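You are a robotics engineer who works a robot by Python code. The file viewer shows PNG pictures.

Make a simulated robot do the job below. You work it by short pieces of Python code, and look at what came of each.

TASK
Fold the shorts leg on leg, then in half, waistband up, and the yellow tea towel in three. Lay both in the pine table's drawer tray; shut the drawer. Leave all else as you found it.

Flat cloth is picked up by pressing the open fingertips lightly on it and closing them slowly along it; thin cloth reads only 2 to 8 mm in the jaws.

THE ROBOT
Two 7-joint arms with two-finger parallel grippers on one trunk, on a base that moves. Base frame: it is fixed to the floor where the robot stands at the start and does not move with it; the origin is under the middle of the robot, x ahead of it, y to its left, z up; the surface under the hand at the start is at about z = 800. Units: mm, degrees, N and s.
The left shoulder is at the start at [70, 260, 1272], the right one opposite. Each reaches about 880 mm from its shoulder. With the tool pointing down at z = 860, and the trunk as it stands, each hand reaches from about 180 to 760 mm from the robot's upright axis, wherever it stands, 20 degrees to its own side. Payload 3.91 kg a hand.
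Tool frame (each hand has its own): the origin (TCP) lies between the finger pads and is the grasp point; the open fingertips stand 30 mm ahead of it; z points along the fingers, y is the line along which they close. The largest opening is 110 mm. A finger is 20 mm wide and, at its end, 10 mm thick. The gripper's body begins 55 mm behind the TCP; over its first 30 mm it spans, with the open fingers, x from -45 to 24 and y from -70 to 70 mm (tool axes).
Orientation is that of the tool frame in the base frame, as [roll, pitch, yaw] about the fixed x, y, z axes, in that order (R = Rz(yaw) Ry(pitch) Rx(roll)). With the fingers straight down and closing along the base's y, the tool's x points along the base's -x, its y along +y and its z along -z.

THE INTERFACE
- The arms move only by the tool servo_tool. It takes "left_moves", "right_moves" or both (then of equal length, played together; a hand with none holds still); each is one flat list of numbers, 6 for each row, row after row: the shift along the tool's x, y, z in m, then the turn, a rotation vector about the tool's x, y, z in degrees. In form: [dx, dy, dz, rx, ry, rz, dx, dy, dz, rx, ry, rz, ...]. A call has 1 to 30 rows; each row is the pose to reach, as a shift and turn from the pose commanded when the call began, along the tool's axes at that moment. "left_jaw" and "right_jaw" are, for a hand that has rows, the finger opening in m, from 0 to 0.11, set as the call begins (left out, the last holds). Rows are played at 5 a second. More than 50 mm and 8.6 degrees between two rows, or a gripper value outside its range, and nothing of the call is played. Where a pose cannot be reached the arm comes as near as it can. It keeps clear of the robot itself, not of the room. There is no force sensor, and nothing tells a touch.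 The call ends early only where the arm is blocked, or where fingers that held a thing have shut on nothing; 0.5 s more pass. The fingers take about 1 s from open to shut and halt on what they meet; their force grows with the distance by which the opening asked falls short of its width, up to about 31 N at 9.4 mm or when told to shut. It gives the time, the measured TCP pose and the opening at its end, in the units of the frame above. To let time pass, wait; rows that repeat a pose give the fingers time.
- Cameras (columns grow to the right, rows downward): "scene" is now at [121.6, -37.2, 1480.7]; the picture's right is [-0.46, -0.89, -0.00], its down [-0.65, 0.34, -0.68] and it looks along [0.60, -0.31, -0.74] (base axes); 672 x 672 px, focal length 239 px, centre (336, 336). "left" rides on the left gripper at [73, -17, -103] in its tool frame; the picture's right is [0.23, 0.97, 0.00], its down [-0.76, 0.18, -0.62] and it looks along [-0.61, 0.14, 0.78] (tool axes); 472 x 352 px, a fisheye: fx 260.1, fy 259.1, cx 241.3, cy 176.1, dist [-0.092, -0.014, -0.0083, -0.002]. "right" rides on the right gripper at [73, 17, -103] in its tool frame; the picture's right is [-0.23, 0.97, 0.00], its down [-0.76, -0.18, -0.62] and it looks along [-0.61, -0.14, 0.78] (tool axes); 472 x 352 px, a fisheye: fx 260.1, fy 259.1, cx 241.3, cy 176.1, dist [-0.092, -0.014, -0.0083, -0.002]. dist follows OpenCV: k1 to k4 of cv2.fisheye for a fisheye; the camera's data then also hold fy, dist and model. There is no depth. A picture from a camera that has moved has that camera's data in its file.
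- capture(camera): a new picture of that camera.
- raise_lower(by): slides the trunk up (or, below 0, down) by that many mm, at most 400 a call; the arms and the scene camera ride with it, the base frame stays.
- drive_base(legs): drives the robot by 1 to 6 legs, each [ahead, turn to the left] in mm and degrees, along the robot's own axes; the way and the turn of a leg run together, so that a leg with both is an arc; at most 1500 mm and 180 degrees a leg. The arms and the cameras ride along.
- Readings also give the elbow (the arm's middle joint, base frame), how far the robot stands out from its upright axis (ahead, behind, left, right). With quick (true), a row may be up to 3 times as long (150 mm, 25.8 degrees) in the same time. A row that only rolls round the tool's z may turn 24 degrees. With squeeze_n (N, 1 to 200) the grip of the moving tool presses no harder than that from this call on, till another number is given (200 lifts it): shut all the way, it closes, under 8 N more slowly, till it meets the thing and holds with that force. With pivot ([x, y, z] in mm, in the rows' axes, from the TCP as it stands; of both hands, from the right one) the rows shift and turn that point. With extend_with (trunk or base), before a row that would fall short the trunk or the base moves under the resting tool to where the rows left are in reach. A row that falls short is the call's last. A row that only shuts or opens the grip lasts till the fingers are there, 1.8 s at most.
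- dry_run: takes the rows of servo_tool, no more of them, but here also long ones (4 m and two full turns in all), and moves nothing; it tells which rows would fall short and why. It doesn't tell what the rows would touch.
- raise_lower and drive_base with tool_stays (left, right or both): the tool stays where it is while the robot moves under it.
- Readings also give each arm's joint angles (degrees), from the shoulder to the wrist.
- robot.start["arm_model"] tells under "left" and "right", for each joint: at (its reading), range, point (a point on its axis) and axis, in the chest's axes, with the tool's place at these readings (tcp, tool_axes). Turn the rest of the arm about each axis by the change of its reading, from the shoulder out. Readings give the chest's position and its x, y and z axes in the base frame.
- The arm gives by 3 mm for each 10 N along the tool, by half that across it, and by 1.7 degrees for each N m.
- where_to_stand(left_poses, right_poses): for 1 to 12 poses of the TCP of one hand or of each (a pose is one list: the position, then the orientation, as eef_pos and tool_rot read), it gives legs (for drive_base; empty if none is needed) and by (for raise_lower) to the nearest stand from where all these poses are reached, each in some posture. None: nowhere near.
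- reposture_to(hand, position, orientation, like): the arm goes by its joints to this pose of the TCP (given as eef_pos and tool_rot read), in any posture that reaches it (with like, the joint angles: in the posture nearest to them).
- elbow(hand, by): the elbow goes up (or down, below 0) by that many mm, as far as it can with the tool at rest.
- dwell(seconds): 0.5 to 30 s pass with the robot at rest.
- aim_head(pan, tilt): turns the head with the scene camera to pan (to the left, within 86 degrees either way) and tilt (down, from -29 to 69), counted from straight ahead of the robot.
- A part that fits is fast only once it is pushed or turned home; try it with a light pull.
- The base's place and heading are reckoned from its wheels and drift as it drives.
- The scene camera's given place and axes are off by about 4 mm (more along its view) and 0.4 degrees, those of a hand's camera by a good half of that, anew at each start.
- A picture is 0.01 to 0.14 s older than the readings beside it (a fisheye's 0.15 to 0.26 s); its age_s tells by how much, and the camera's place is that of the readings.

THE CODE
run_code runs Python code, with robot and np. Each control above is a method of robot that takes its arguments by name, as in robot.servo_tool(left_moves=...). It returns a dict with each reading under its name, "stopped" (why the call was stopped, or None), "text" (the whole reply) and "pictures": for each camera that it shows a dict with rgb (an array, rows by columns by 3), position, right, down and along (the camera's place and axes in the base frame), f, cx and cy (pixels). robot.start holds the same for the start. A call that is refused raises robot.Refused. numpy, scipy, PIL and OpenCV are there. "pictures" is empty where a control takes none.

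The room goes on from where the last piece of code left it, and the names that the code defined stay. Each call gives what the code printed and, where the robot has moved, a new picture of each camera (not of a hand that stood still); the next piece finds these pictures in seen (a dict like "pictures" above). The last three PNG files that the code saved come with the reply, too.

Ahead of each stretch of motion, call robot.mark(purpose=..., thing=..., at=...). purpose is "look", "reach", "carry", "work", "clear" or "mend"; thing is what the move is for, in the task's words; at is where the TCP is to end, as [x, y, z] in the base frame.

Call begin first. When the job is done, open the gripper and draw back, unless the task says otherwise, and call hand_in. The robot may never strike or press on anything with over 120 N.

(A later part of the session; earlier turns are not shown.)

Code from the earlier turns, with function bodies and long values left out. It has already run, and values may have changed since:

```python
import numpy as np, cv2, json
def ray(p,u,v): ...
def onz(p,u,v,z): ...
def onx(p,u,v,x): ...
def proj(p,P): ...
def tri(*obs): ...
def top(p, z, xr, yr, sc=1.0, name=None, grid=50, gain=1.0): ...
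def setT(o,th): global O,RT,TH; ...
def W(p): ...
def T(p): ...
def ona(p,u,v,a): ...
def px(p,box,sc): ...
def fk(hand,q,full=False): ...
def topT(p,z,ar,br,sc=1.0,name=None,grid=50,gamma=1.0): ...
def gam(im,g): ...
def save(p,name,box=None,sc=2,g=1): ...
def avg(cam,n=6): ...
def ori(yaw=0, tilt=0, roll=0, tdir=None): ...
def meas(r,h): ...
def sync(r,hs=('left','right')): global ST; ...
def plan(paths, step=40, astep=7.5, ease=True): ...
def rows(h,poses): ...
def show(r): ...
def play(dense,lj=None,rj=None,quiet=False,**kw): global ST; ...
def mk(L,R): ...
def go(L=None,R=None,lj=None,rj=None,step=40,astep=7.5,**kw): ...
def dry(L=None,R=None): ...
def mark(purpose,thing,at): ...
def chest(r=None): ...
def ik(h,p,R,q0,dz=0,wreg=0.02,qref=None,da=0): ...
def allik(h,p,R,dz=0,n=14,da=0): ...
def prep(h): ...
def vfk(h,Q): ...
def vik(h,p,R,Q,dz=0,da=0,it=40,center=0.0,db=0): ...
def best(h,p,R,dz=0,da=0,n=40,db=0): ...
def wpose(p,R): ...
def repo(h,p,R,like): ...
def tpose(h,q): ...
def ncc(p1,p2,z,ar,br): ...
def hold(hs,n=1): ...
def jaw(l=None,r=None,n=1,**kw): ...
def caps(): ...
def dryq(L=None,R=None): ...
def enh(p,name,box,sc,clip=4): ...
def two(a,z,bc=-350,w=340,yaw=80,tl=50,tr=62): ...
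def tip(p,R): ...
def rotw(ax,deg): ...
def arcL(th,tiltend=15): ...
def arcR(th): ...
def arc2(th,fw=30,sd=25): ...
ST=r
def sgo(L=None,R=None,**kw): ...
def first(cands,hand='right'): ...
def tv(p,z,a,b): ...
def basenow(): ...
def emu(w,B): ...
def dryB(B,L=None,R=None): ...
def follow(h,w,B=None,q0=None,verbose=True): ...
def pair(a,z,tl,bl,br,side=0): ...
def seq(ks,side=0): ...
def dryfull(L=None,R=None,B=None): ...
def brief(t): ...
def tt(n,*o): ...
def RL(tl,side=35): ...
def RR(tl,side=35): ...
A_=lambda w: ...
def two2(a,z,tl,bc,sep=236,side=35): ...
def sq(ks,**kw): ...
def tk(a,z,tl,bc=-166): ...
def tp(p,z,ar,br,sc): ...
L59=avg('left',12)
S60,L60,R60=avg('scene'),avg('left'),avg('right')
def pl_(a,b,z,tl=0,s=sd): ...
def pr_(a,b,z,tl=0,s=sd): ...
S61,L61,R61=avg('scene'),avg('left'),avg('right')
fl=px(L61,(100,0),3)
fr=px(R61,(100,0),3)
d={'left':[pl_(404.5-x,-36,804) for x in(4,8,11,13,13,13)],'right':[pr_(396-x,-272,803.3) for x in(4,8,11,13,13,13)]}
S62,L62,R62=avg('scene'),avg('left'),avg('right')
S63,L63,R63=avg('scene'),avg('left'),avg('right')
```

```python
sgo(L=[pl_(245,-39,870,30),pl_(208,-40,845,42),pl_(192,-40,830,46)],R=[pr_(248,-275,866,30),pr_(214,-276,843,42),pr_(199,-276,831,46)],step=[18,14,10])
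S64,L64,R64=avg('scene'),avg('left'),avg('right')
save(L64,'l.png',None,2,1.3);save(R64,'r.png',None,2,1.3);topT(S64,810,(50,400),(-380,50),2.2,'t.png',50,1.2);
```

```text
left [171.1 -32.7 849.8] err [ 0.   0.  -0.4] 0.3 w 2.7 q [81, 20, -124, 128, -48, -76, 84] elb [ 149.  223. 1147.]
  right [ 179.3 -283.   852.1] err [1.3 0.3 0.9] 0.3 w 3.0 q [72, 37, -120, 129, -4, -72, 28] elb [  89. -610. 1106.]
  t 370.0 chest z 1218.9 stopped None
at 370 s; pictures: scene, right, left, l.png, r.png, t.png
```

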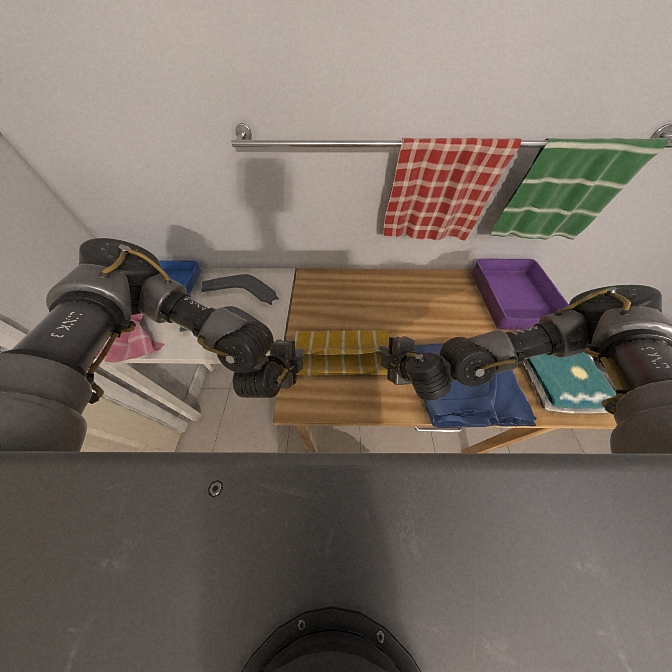

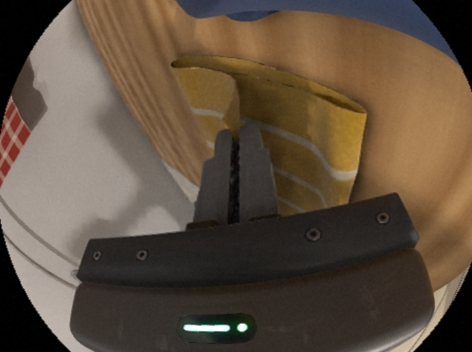

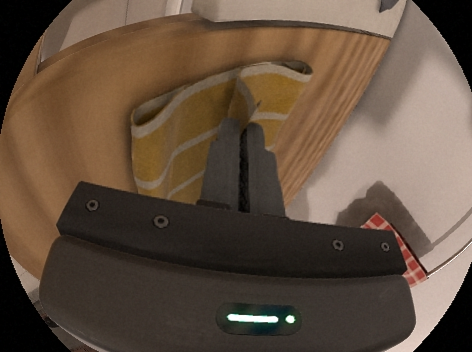

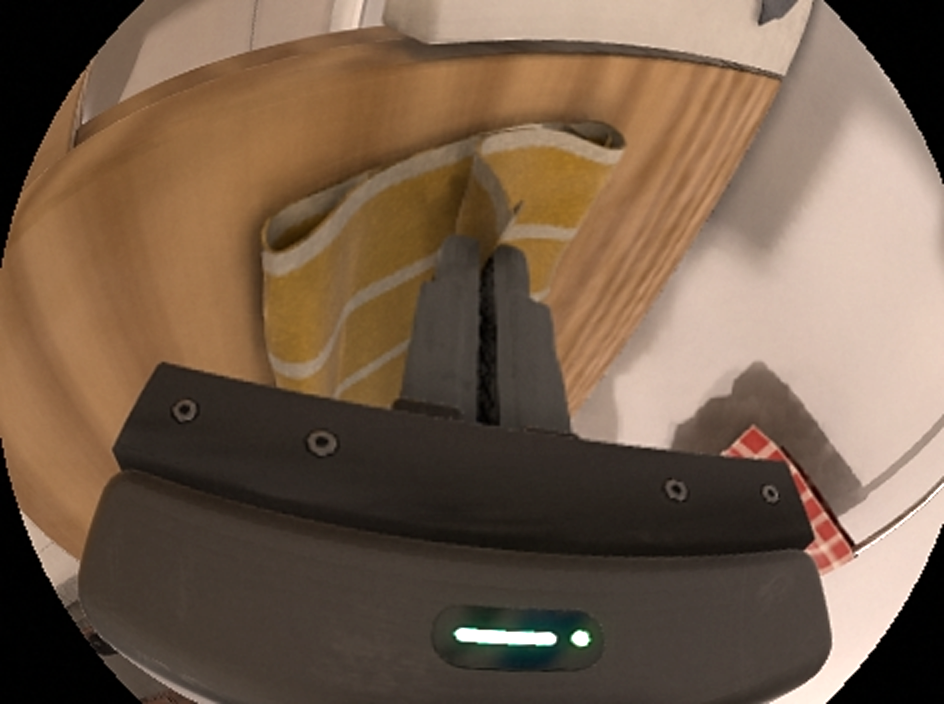

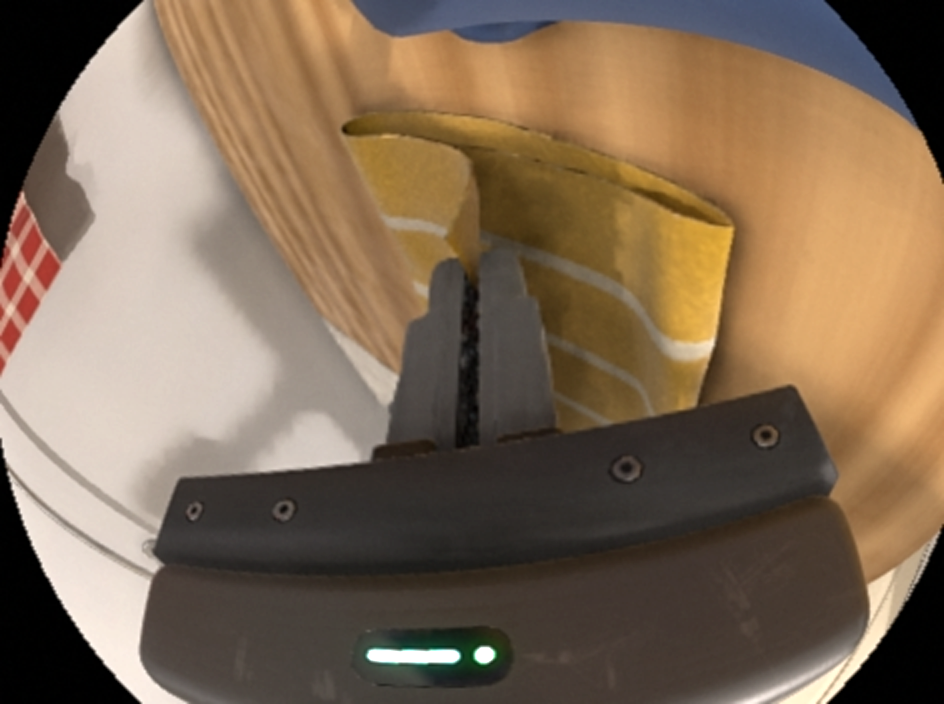

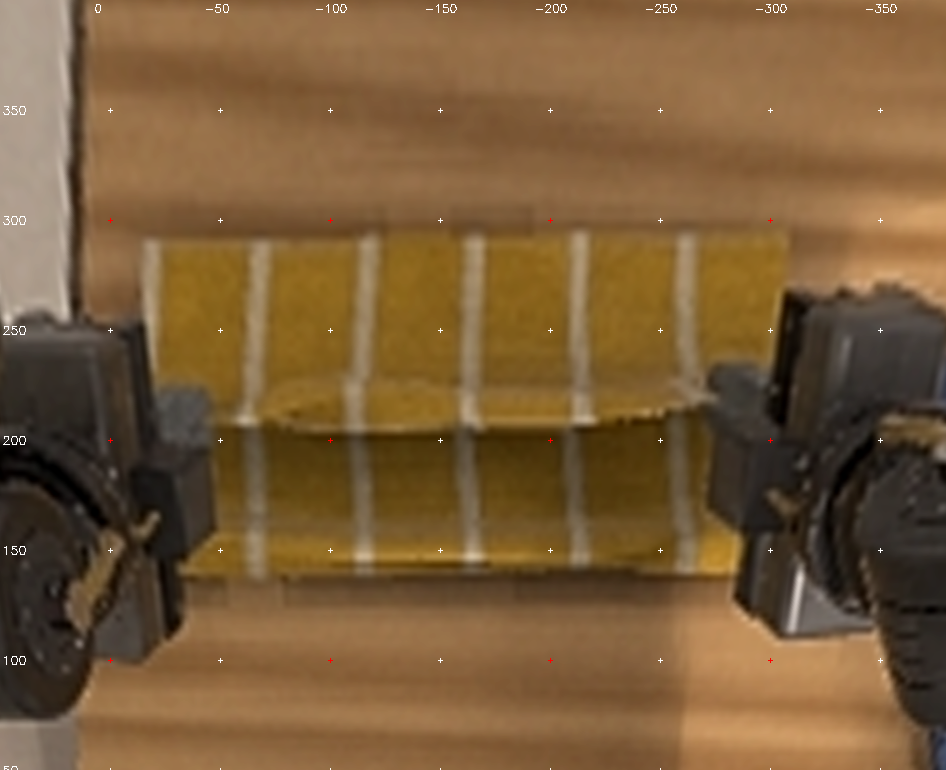

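```python
sgo(L=[pl_(180,-39,829,48)],R=[pr_(183,-277,830,48)],step=8,quiet=True)
mark('clear','yellow tea towel',[110,-158,915])
jaw(l=28,r=28,quiet=True)
sgo(L=[pl_(150,-34,836,46),pl_(120,-25,885,28)],R=[pr_(153,-282,837,46),pr_(120,-290,885,28)],step=[12,20])
S65,L65,R65=avg('scene'),avg('left'),avg('right')
save(L65,'l.png',None,2,1.3);save(R65,'r.png',None,2,1.3);topT(S65,810,(50,400),(-380,50),2.2,'t.png',50,1.2);
```

```text
Traceback (most recent call last):
  File "code118", line 4, in <module>
    sgo(L=[pl_(150,-34,836,46),pl_(120,-25,885,28)],R=[pr_(153,-282,837,46),pr_(120,-290,885,28)],step=[12,20])
    ~~~^^^^^^^^^^^^^^^^^^^^^^^^^^^^^^^^^^^^^^^^^^^^^^^^^^^^^^^^^^^^^^^^^^^^^^^^^^^^^^^^^^^^^^^^^^^^^^^^^^^^^^^^
  File "code81", line 4, in sgo
    if not t.startswith('every'): raise RuntimeError('dry run: '+t)
                                  ^^^^^^^^^^^^^^^^^^^^^^^^^^^^^^^^^
RuntimeError: dry run: right hand would fall short: row 2 (row 2: the arm would meet the robot's body; short by 5.0 mm and 1.0 degrees; the last pose is in reach with the trunk moved by 50.0 mm
at 373 s; pictures: scene, right, left
```

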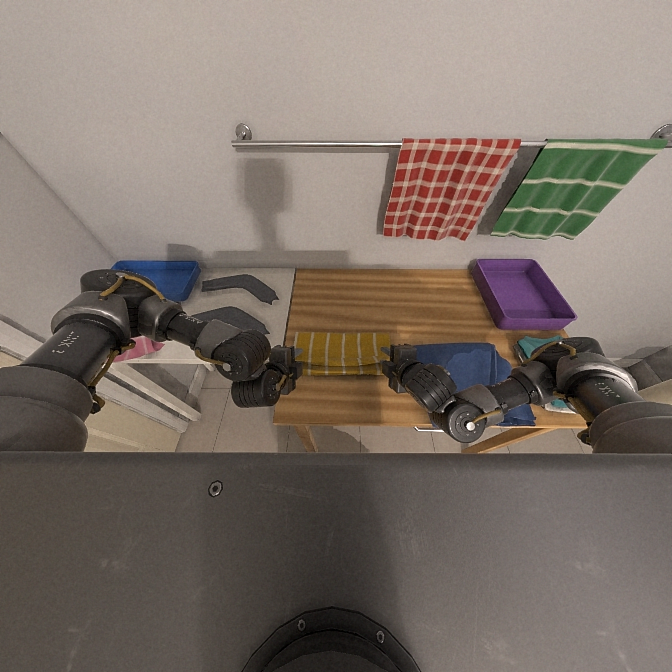

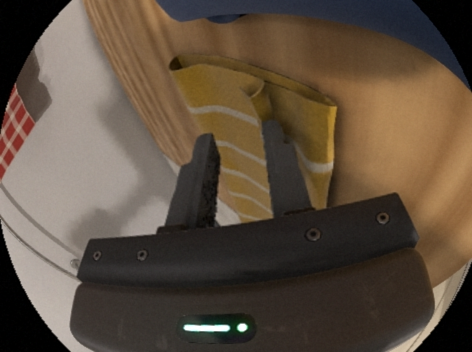

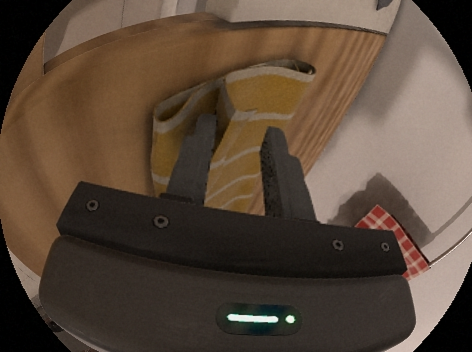

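```python
show(ST)
S65,L65,R65=avg('scene'),avg('left'),avg('right')
save(L65,'l.png',(130,30,350,210),4,1.4);save(R65,'r.png',(140,30,360,210),4,1.4);topT(S65,810,(50,400),(-380,50),2.2,'t.png',50,1.2);
for w in([pr_(153,-282,837,46),pr_(135,-300,885,28,25)],[pr_(153,-282,837,46),pr_(135,-300,885,20,20)],[pr_(153,-282,837,44,18),pr_(140,-310,880,30,30)]):
    print(dryq(R=w))
```

```text
left [158.4 -32.1 848. ] err [ 0.  -0.4 -0.5] 0.2 w 28.5 q [73, 24, -115, 130, -54, -81, 79] elb [ 128.  245. 1103.]
  right [ 162.3 -284.7  850.1] err [ 0.9 -0.4  0.6] 0.1 w 27.7 q [54, 34, -121, 131, 75, -72, -51] elb [  49. -592. 1013.]
  t 372.6 chest z 1219.6 stopped None
every row is in reach
right hand would fall short: row 2 (row 2: joint 5, 6 at its end (1 is at the shoulder); short by 5.0 mm and 2.0 degrees; another posture of the arm reaches the last pose
every row is in reach
at 373 s; pictures: scene, l.png, r.png, t.png
```

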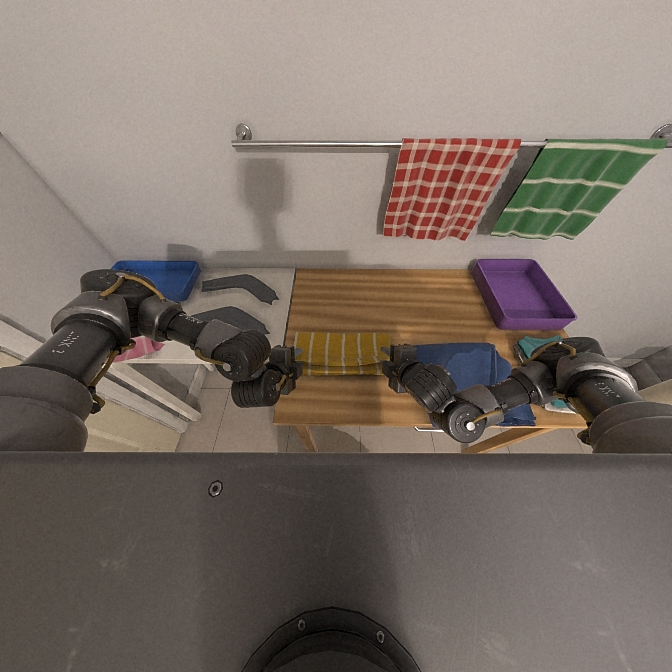

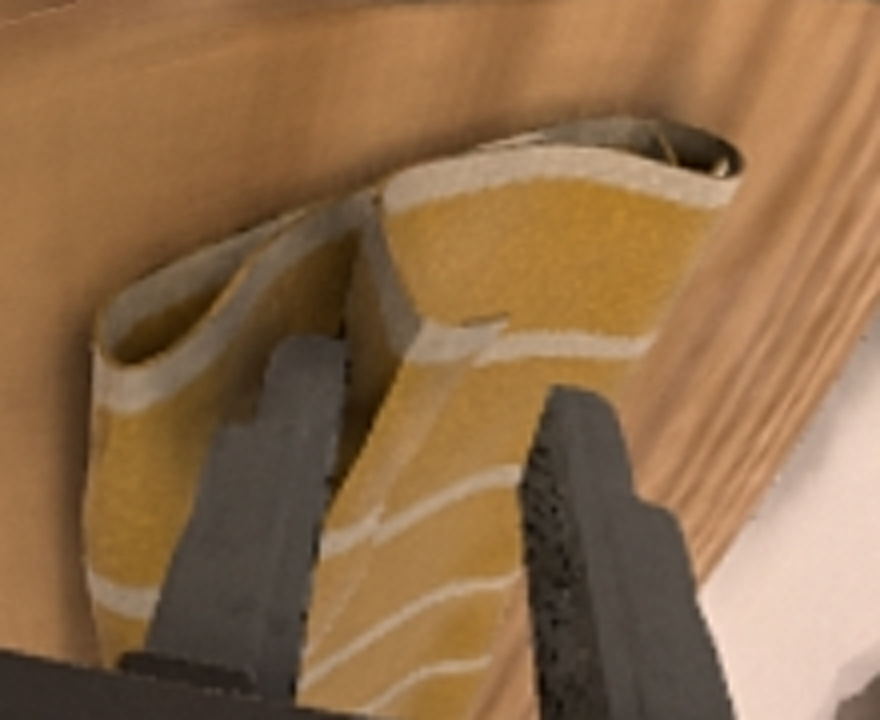

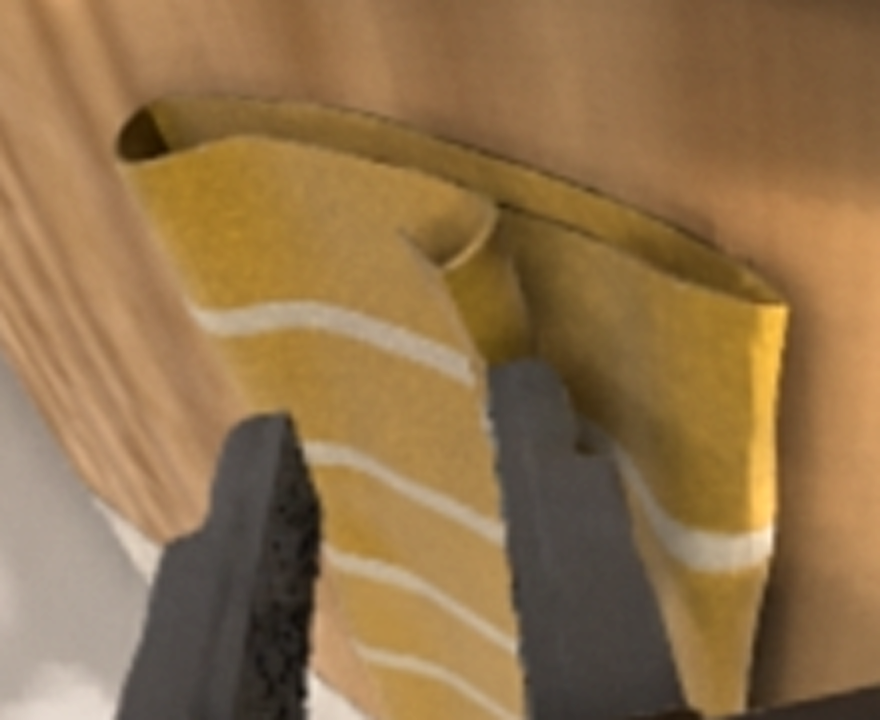

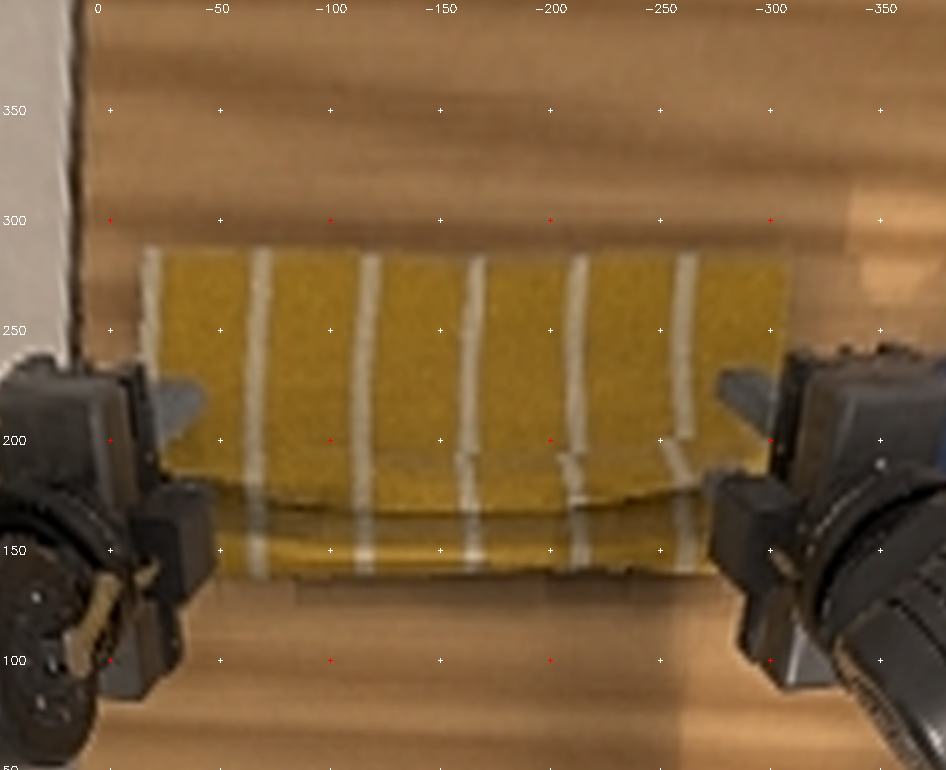

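```python
cR=[[pr_(153,-282,837,46),pr_(140,-295,870,32,25),pr_(200,-260,875,15,28),pr_(215,-238,840,-8,25)],
    [pr_(153,-282,837,44,18),pr_(145,-300,870,35,30),pr_(200,-270,880,15,35),pr_(215,-238,840,-8,30)],
    [pr_(153,-282,837,46),pr_(160,-295,880,40,22),pr_(230,-260,885,20,25),pr_(220,-238,840,-8,20)]]
for w in cR: print(dryfull(R=w)[:260])
print(dryq(L=[pl_(150,-34,836,46),pl_(138,-28,870,32,25),pl_(200,-60,875,15,28),pl_(215,-88,840,-8,25)]))
follow('right',A_(cR[0]));
```

```text
right hand would fall short: row 3, 4 (row 3: joint 5, 6 at its end (1 is at the shoulder); short by 47.0 mm and 11.0 degrees; another posture of the arm reaches the last pose; with extend_with the robot looks for a place from which the rows are in reach)
every row is in reach
right hand would fall short: row 3, 4 (row 3: joint 6 at its end (1 is at the shoulder); short by 25.0 mm and 6.0 degrees; another posture of the arm reaches the last pose; with extend_with the robot looks for a place from which the rows are in reach)
every row is in reach
   r [ 132. -289.  857.] e 0 m 7 [  -6   10  -37  137   49  -75 -109] elb [-226. -451.  843.] w5 [ -68. -317.  952.] w6 [  -0. -335.  985.] w7 [  38. -322.  948.]
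   r [ 126. -308.  893.] e 0 m 3 [   4    9  -28  141   61 -108 -120] elb [-158. -450.  846.] w5 [ -16. -345. 1000.] w6 [  34. -388. 1039.] w7 [  61. -365.  997.]
   r [ 193. -274.  901.] e 34 m 0 [  10  -23    6  122   11 -115 -108] elb [-119. -259.  880.] w5 [  75. -319.  996.] w6 [ 132. -355. 1035.] w7 [ 148. -330.  988.]
   r [ 219. -251.  867.] e 67 m 0 [  19  -23   10   99    3 -115  -91] elb [ -68. -261.  897.] w5 [ 154. -299.  963.] w6 [ 223. -319.  992.] w7 [ 224. -295.  943.]
at 373 s; pictures: scene
```

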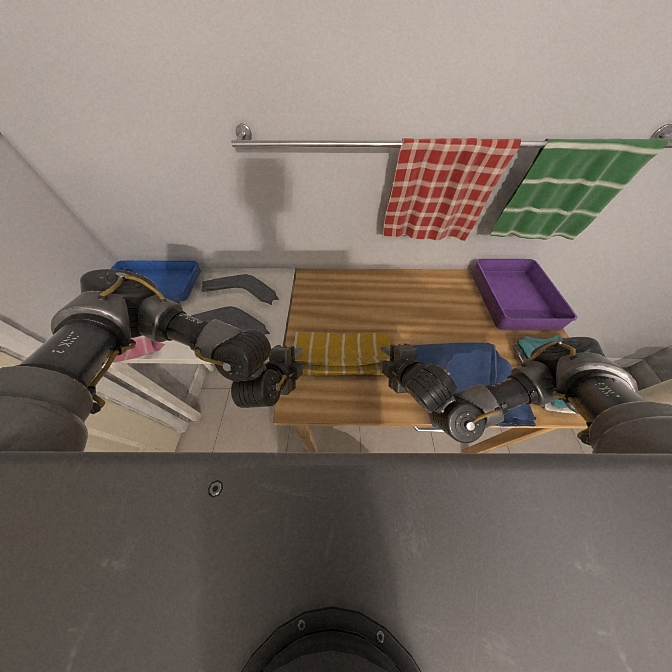

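```python
r=robot.elbow(hand='right',by=100);ST=r;show(r)
L=[pl_(152,-33,836,44,18),pl_(145,-25,868,35,26),pl_(185,-55,880,15,30)]
R=[pr_(153,-282,837,44,18),pr_(147,-295,868,35,28),pr_(185,-270,880,15,30)]
sgo(L=L,R=R,step=[12,18,22])
S66,L66,R66=avg('scene'),avg('left'),avg('right')
save(L66,'l.png',(100,0,400,240),3,1.3);save(R66,'r.png',(100,0,400,240),3,1.3);topT(S66,812,(50,400),(-380,50),2.2,'t.png',50,1.2);
```

```text
left [158.3 -32.4 848.2] err [-0.1 -0.6 -0.3] 0.2 w 28.5 q [74, 24, -116, 130, -54, -81, 80] elb [ 130.  242. 1106.]
  right [ 162.2 -285.2  850.2] err [ 0.8 -0.9  0.7] 0.1 w 27.7 q [60, 30, -130, 131, 83, -72, -50] elb [  73. -575. 1031.]
  t 373.6 chest z 1219.8 stopped None
Traceback (most recent call last):
  File "code121", line 4, in <module>
    sgo(L=L,R=R,step=[12,18,22])
    ~~~^^^^^^^^^^^^^^^^^^^^^^^^^
  File "code81", line 4, in sgo
    if not t.startswith('every'): raise RuntimeError('dry run: '+t)
                                  ^^^^^^^^^^^^^^^^^^^^^^^^^^^^^^^^^
RuntimeError: dry run: left hand would fall short: row 2, 3 (row 2: joint 5 at its end (1 is at the shoulder); short by 33.0 mm and 11.0 degrees; another posture of the arm reaches the last pos
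at 374 s; pictures: scene
```

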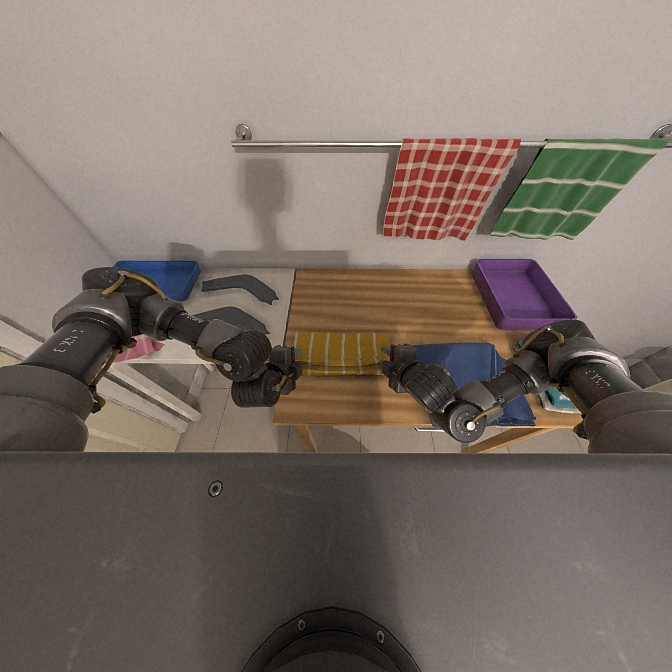

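```python
def dense_dry(h,w,step=14,astep=6):
    d=plan({h:w},step,astep)[h]
    return robot.dry_run(**{h+'_moves':rows(h,d[:30])})['text'][:150],len(d)
def fol0(h,w,center=0.0):
    q=np.array([ST[h+'_joint angles']],float);d=plan({h:w},10,4)[h];mz=9999;mm=99;me=0
    for p,Rm in d:
        q,e,m,el=vik(h,p,Rm,q,it=14,center=center);mz=min(mz,el[0,2]);mm=min(mm,m[0]);me=max(me,e[0])
    return 'min elbow z %.0f margin %.0f err %.0f'%(mz,mm,me),q[0].round().astype(int).tolist()
for s1,s2 in((14,14),(14,22),(10,10),(20,30),(24,34)):
    wl=[pl_(154,-32,838,42,s1),pl_(152,-30,866,30,s2),pl_(200,-60,878,10,max(s2,20))]
    wr=[pr_(156,-283,838,42,s1),pr_(154,-288,866,30,s2),pr_(200,-262,878,10,max(s2,20))]
    print(s1,s2,'\n L',dense_dry('left',wl),fol0('left',wl),'\n R',dense_dry('right',wr),fol0('right',wr))
```

```text
14 14 
 L ('left hand would fall short: row 8, 9, 10 (row 8: joint 6 at its end (1 is at the shoulder); short by 12.0 mm and 4.0 degrees; another posture of the a', 10) ('min elbow z 857 margin 0 err 36', [13, -23, 0, 117, -6, -115, -84]) 
 R ('right hand would fall short: row 7, 8, 9, 10 (row 7: joint 5, 6 at its end (1 is at the shoulder); short by 3.0 mm and 1.0 degrees; another posture of', 10) ('min elbow z 850 margin 0 err 58', [8, -22, 5, 120, -6, -115, -89])
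14 22 
 L ('left hand would fall short: row 8, 9, 10 (row 8: joint 6 at its end (1 is at the shoulder); short by 13.0 mm and 4.0 degrees; another posture of the a', 10) ('min elbow z 854 margin 0 err 36', [12, -23, 1, 118, -1, -115, -89]) 
 R ('right hand would fall short: row 7, 8, 9, 10 (row 7: joint 5, 6 at its end (1 is at the shoulder); short by 6.0 mm and 2.0 degrees; another posture of', 10) ('min elbow z 874 margin 0 err 45', [13, -23, 6, 119, -3, -115, -93])
10 10 
 L ('left hand would fall short: row 8, 9, 10 (row 8: joint 6 at its end (1 is at the shoulder); short by 12.0 mm and 4.0 degrees; another posture of the a', 10) ('min elbow z 854 margin 0 err 39', [13, -23, 0, 117, -6, -115, -84]) 
 R ('right hand would fall short: row 1, 2, 3, 7, 8, 9, 10 (row 1: joint 5 at its end (1 is at the shoulder); short by 10.0 mm and 3.0 degrees; another pos', 10) ('min elbow z 850 margin 0 err 95', [10, -11, -11, 120, 19, -115, -95])
20 30 
 L ("left hand would fall short: row 1, 2, 3, 4, 5, 6, 7, 8, 9, 10 (row 1: the arm can't take that pose from this posture; short by 4.0 mm and 1.0 degrees;", 10) ('min elbow z 1170 margin 0 err 163', [93, -10, -147, 144, -84, -83, 172]) 
 R ('every row is in reach', 10) ('min elbow z 1079 margin 0 err 0', [109, 27, -146, 119, -10, -8, 75])
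24 34 
 L ("left hand would fall short: row 1, 2, 3, 4, 5, 6, 7, 8, 9, 10 (row 1: the arm can't take that pose from this posture; short by 11.0 mm and 5.0 degrees", 10) ('min elbow z 1181 margin 0 err 167', [95, -7, -147, 144, -84, -87, 172]) 
 R ('every row is in reach', 10) ('min elbow z 1095 margin 0 err 0', [107, 30, -145, 118, -6, -6, 71])
at 374 s; pictures: scene
```

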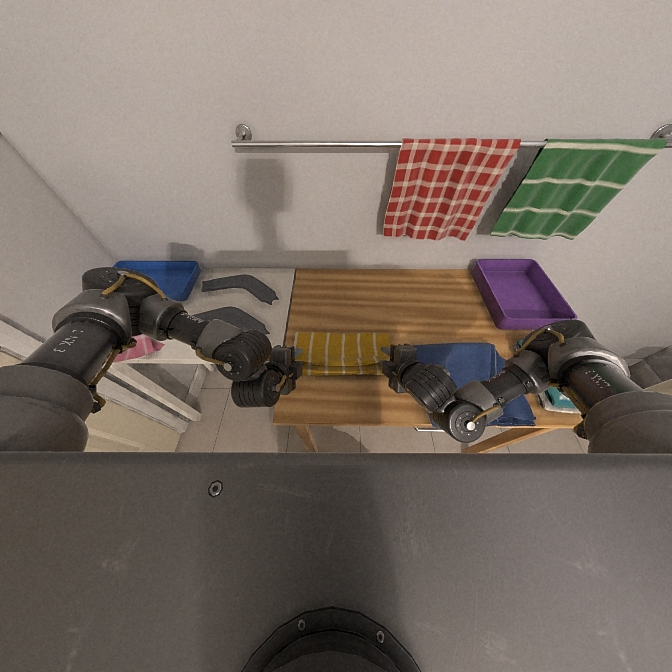

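```python
for a1,t1,s1 in((176,32,14),(172,30,16),(180,30,18),(170,25,14)):
    wl=[pl_(a1,-36,833,t1,s1),pl_(172,-36,862,15,18),pl_(205,-65,868,0,22)]
    wr=[pr_(a1+3,-280,834,t1,s1+4),pr_(175,-282,862,15,22),pr_(205,-258,868,0,22)]
    print(a1,t1,s1,'\n L',dense_dry('left',wl,14,4),fol0('left',wl),'\n R',dense_dry('right',wr,14,4),fol0('right',wr))
```

```text
176 32 14 
 L ('every row is in reach', 13) ('min elbow z 1087 margin 4 err 0', [79, 28, -89, 106, -67, -5, 75]) 
 R ("right hand would fall short: row 2, 3, 4, 5, 6, 7 (row 2: the arm can't take that pose from this posture; short by 3.0 mm and 5.0 degrees; another pos", 14) ('min elbow z 1155 margin 0 err 0', [110, 20, -144, 111, -18, 5, 85])
172 30 16 
 L ('every row is in reach', 13) ('min elbow z 1094 margin 14 err 0', [83, 28, -95, 106, -62, -4, 76]) 
 R ("right hand would fall short: row 2, 3, 4, 5, 6, 7 (row 2: the arm can't take that pose from this posture; short by 3.0 mm and 6.0 degrees; another pos", 13) ('min elbow z 1160 margin 0 err 0', [110, 20, -144, 111, -18, 5, 85])
180 30 18 
 L ('every row is in reach', 13) ('min elbow z 1129 margin 14 err 0', [92, 26, -110, 108, -50, 0, 79]) 
 R ("right hand would fall short: row 1, 2, 3, 4, 5, 6, 7 (row 1: the arm can't take that pose from this posture; short by 2.0 mm and 3.0 degrees; another ", 13) ('min elbow z 1161 margin 0 err 0', [110, 19, -144, 111, -18, 5, 85])
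170 25 14 
 L ('every row is in reach', 13) ('min elbow z 1077 margin 1 err 0', [77, 28, -86, 106, -70, -6, 74]) 
 R ("right hand would fall short: row 1, 2, 3, 4, 5, 6, 7 (row 1: the arm can't take that pose from this posture; short by 1.0 mm and 3.0 degrees; another ", 13) ('min elbow z 1173 margin 0 err 0', [110, 20, -143, 111, -19, 5, 85])
at 374 s; pictures: scene
```

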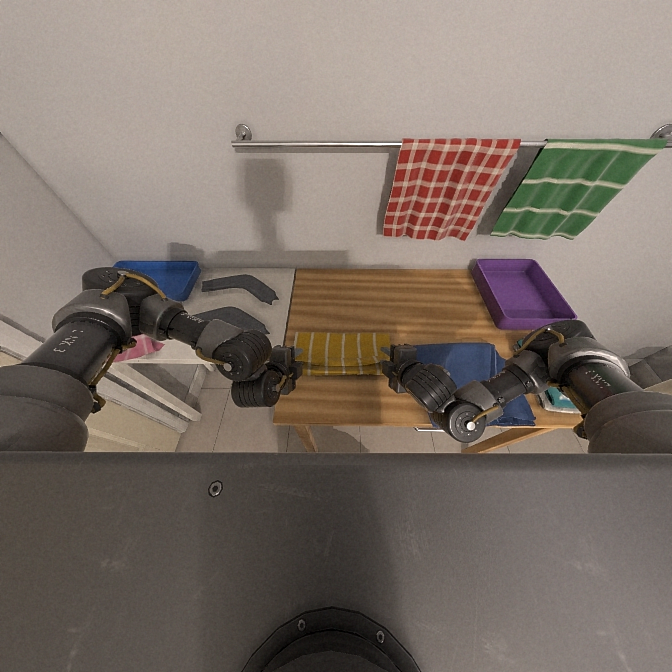

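```python
wl=[pl_(168,-35,833,30,16),pl_(168,-36,862,15,18),pl_(205,-65,875,2,22)]
wr=[pr_(156,-283,838,42,20),pr_(154,-288,866,30,30),pr_(200,-262,878,10,30)]
def ddry(L=None,R=None,step=14,astep=5):
    d=plan(mk(L,R),step,astep)
    return robot.dry_run(**{h+'_moves':rows(h,d[h][:30]) for h in d})['text'][:200],len(next(iter(d.values())))
t=ddry(wl,wr,[9,14,18],5);print(t)
if t[0].startswith('every'):
    go(L=wl,R=wr,step=[9,14,18],astep=5)
S66,L66,R66=avg('scene'),avg('left'),avg('right')
save(L66,'l.png',(100,0,400,240),3,1.3);save(R66,'r.png',(100,0,400,240),3,1.3);topT(S66,812,(50,400),(-380,50),2.2,'t.png',50,1.2);
```

```text
('every row is in reach', 12)
  left [204.4 -53.7 901.7] err [ 0.4  0.  -1.1] 0.2 w 28.5 q [79, 29, -88, 108, -67, -7, 75] elb [ 132.  272. 1154.]
  right [ 196.4 -277.4  903.1] err [ 0.9 -0.4 -0.5] 0.2 w 27.7 q [101, 35, -129, 119, -25, -9, 71] elb [ 113. -601. 1260.]
  t 377.2 chest z 1219.0 stopped None
at 377 s; pictures: scene, right, left, l.png, r.png, t.png
```

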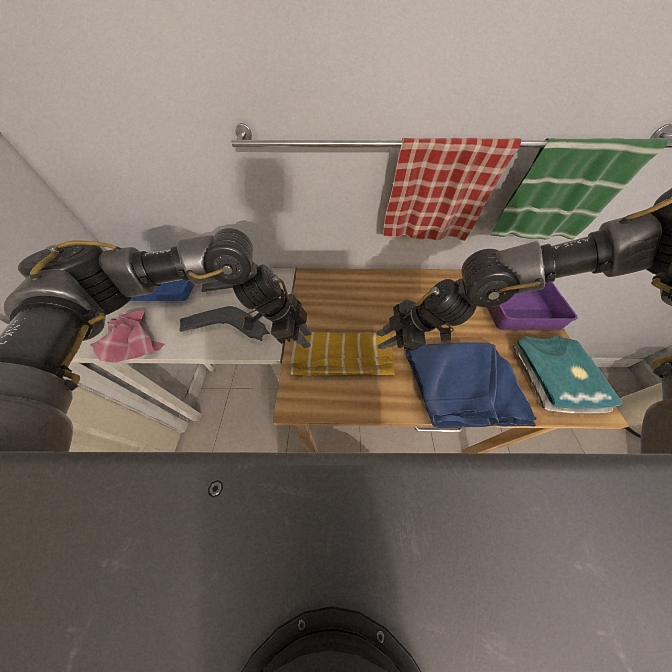

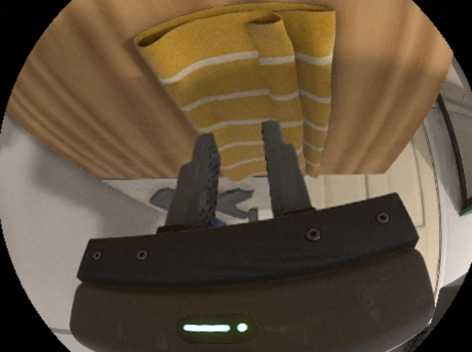

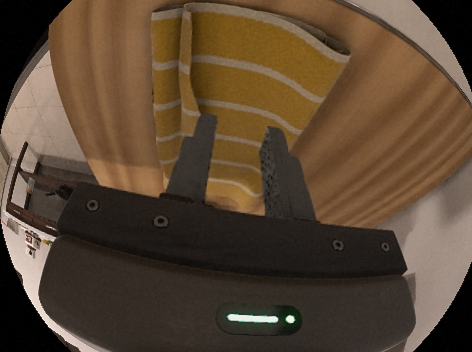

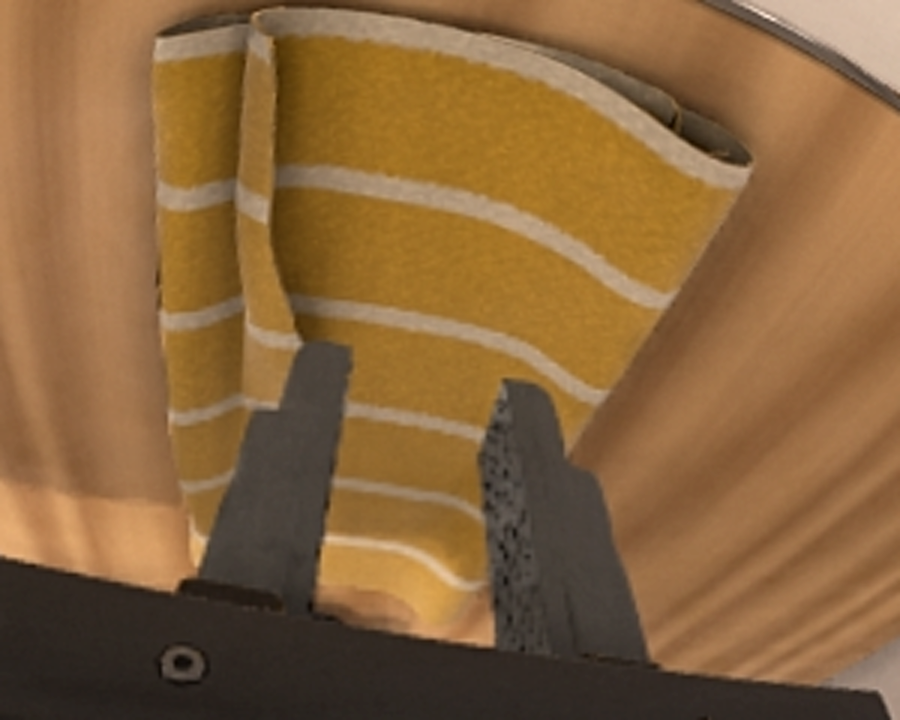

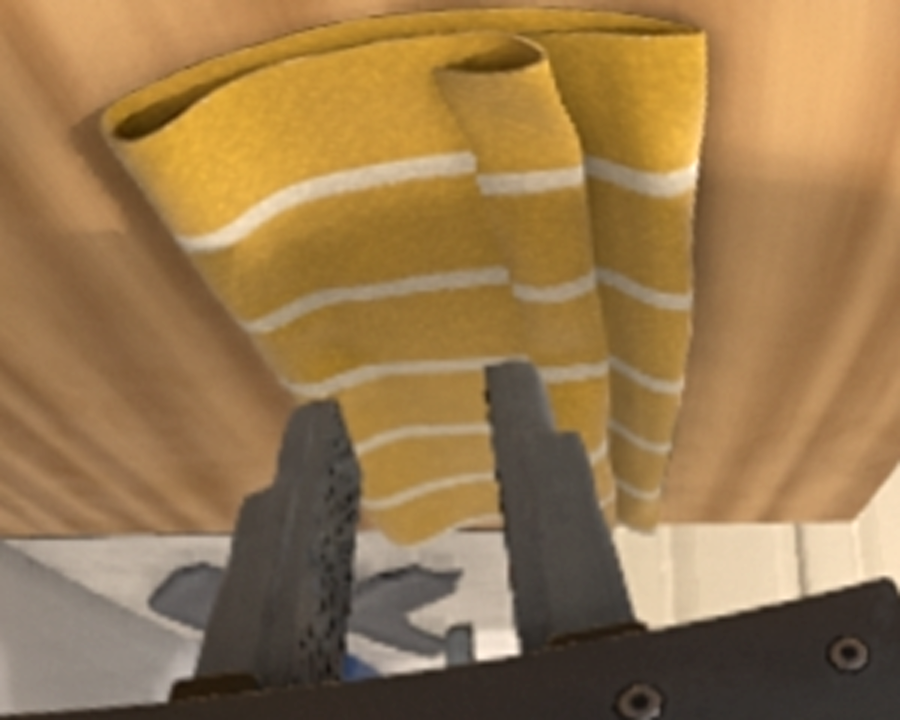

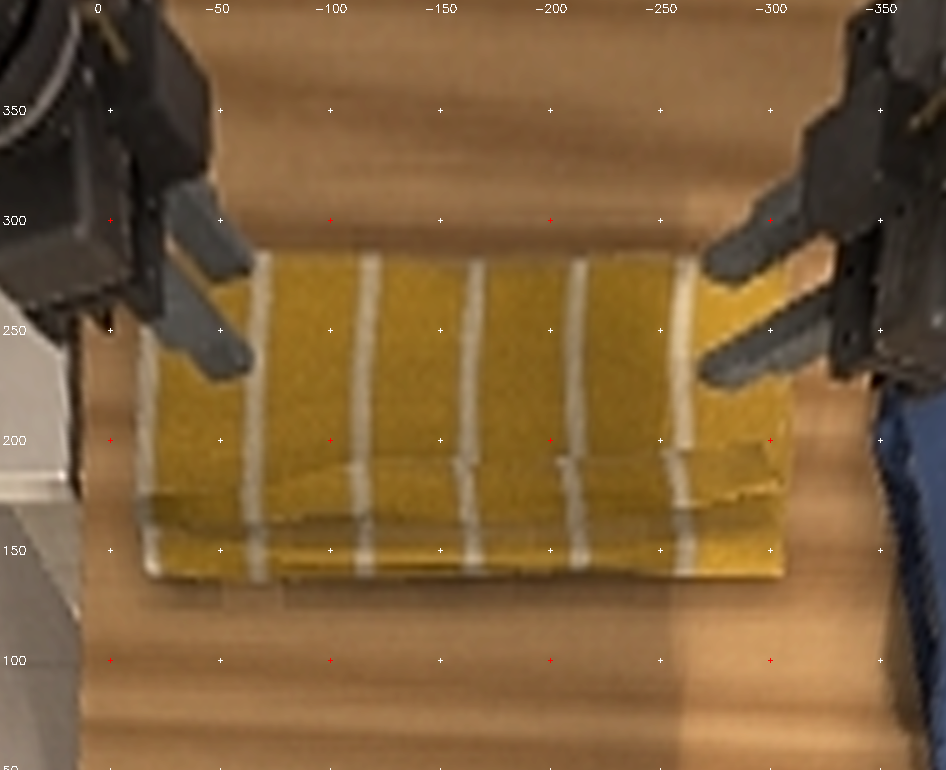

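```python
fl=px(L66,(100,0),3);fr=px(R66,(100,0),3)
tt('edge s4',fr(525,365),px(S66,(0,0),1)(*proj(S66,W([189,-160,812]))))
for n,o in[('r edge corner',fr(435,68)),('r edge s6',fr(478,185)),('r crease s6',fr(583,178)),('r near s6',fr(696,180)),('r far s6',fr(180,243)),('l edge s2',fl(268,210)),('l edge s3',fl(300,342)),('l crease s3',fl(246,330)),('l near s3',fl(163,322))]:
    print(n,[T(onz(*o,z)).round() for z in(812,822)])
bL,bR=-122,-246;tl=-6;af=224
def spr(w,z=809): return (af-w/2*np.cos(np.radians(tl)),z-w/2*np.sin(np.radians(tl)))
wl=[pl_(af-2,bL,840,tl,15),pl_(af-2,bL,816,tl,15),pl_(af-2,bL,809.5,tl,15)];wr=[pr_(af-3,bR,840,tl,15),pr_(af-3,bR,816,tl,15),pr_(af-3,bR,809,tl,15)]
mark('mend','yellow tea towel',[195,-184,840])
sgo(L=wl,R=wr,lj=0,rj=0,step=[20,12,5])
S67,L67,R67=avg('scene'),avg('left'),avg('right')
save(L67,'l.png',(100,0,400,240),3,1.3);save(R67,'r.png',(100,0,400,240),3,1.3)
```

```text
edge s4 [ 191.8 -160.3  805.2] [0.9, 0.9]
r edge corner [array([ 196., -298.,  812.]), array([ 195., -305.,  822.])]
r edge s6 [array([ 193., -258.,  812.]), array([ 192., -268.,  822.])]
r crease s6 [array([ 167., -259.,  812.]), array([ 168., -269.,  822.])]
r near s6 [array([ 139., -259.,  812.]), array([ 141., -268.,  822.])]
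r far s6 [array([ 279., -252.,  812.]), array([ 271., -262.,  822.])]
l edge s2 [array([164., -72., 812.]), array([165., -64., 822.])]
l edge s3 [array([ 177., -121.,  812.]), array([ 178., -110.,  822.])]
l crease s3 [array([ 161., -119.,  812.]), array([ 162., -108.,  822.])]
l near s3 [array([ 134., -120.,  812.]), array([ 137., -109.,  822.])]
  left [ 225.2 -114.4  837.8] err [ 0.2 -0.2 -0.5] 0.2 w 0.0 q [79, 12, -98, 84, -66, 1, 72] elb [ 160.  164. 1145.]
  right [ 224.8 -254.   838.1] err [ 0.8 -0.2  0.3] 0.1 w 0.0 q [95, 18, -127, 95, -41, 11, 79] elb [ 160. -495. 1231.]
  t 379.9 chest z 1219.6 stopped None
at 380 s; pictures: scene, right, left, l.png, r.png
```

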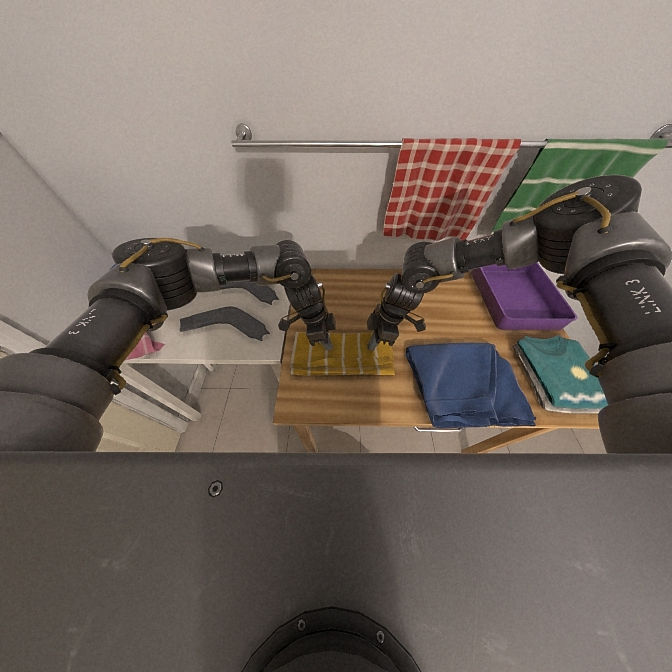

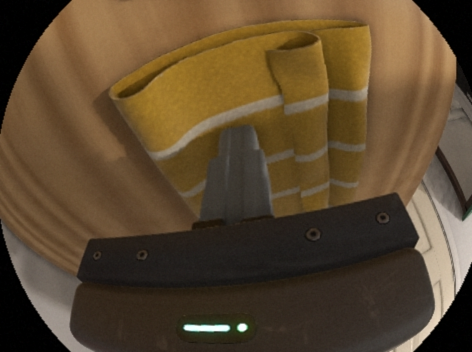

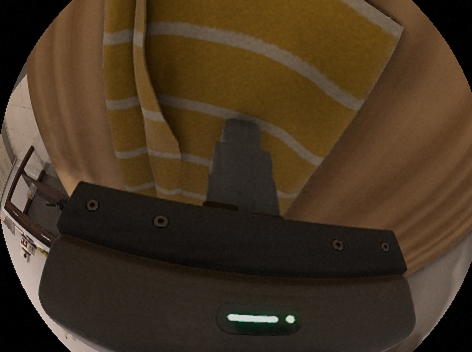

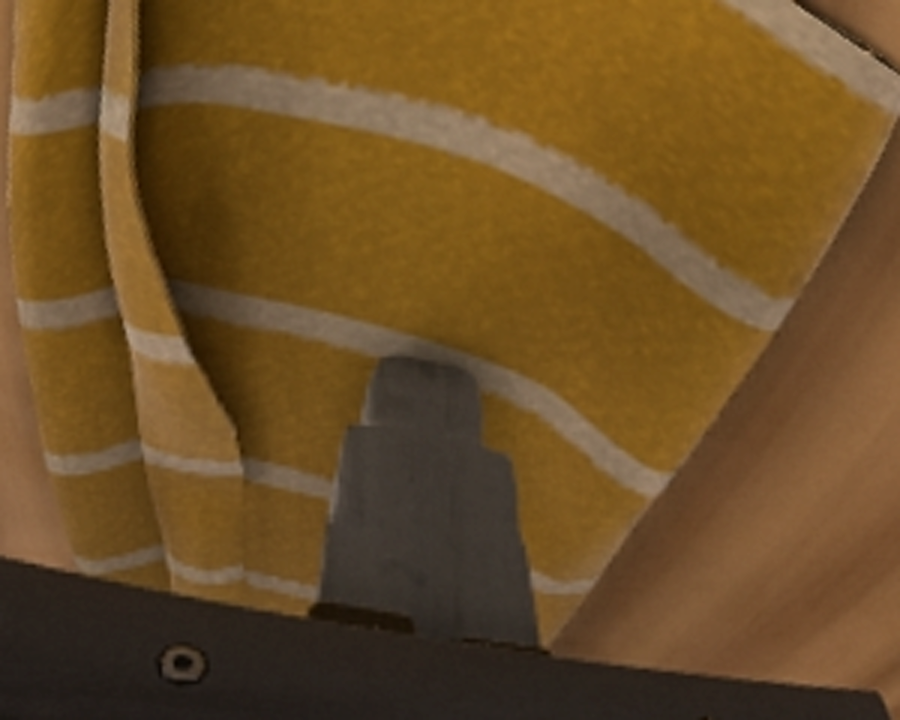

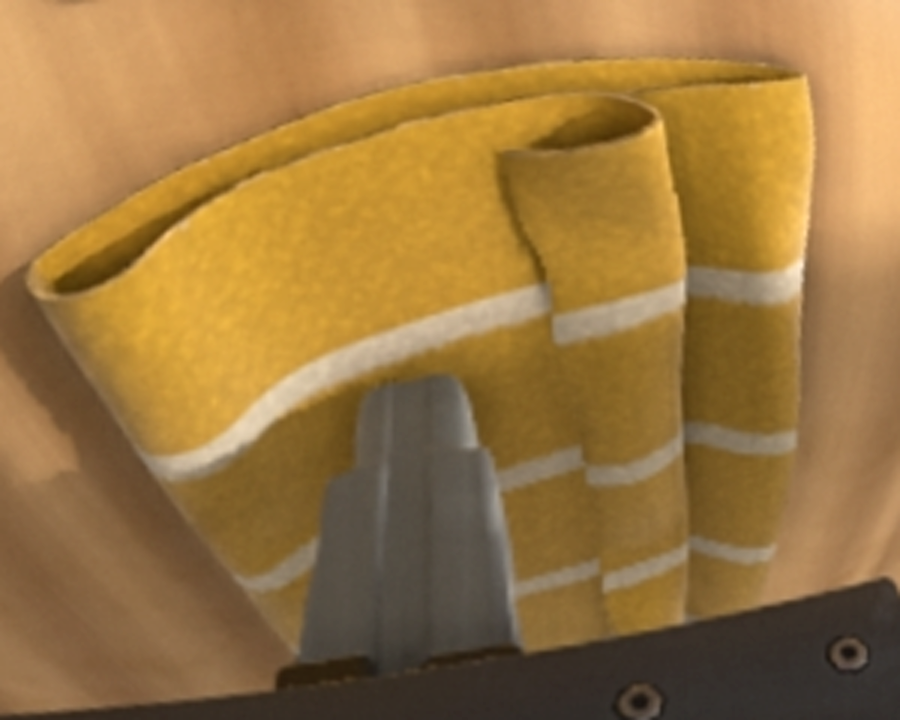

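```python
af=222
def spr(w,z): return (af-w/2*np.cos(np.radians(tl)),z-w/2*np.sin(np.radians(tl)))
go(L=[pl_(222,bL,807.5,tl,15)],R=[pr_(221,bR,807,tl,15)],quiet=True)
d={'left':[pl_(spr(w,807.5)[0],bL,spr(w,807.5)[1],tl,15) for w in(26,48,58,58)],'right':[pr_(spr(w,807)[0]-1,bR,spr(w,807)[1],tl,15) for w in(26,48,58,58)]}
play(d,58,58)
S68,L68,R68=avg('scene'),avg('left'),avg('right')
save(L68,'l.png',(100,0,400,240),3,1.3);save(R68,'r.png',(100,0,400,240),3,1.3);topT(S68,812,(50,400),(-380,50),2.2,'t.png',50,1.2);
```

```text
left [ 196.5 -114.6  838.7] err [ 0.3 -0.4 -0.7] 0.2 w 58.1 q [78, 13, -97, 92, -67, -3, 77] elb [ 157.  174. 1139.]
  right [ 196.6 -254.1  839.5] err [ 1.4 -0.4  0.6] 0.2 w 57.4 q [95, 19, -127, 102, -40, 6, 82] elb [ 158. -503. 1234.]
  t 381.7 chest z 1220.5 stopped None
at 382 s; pictures: scene, right, left, l.png, r.png, t.png
```

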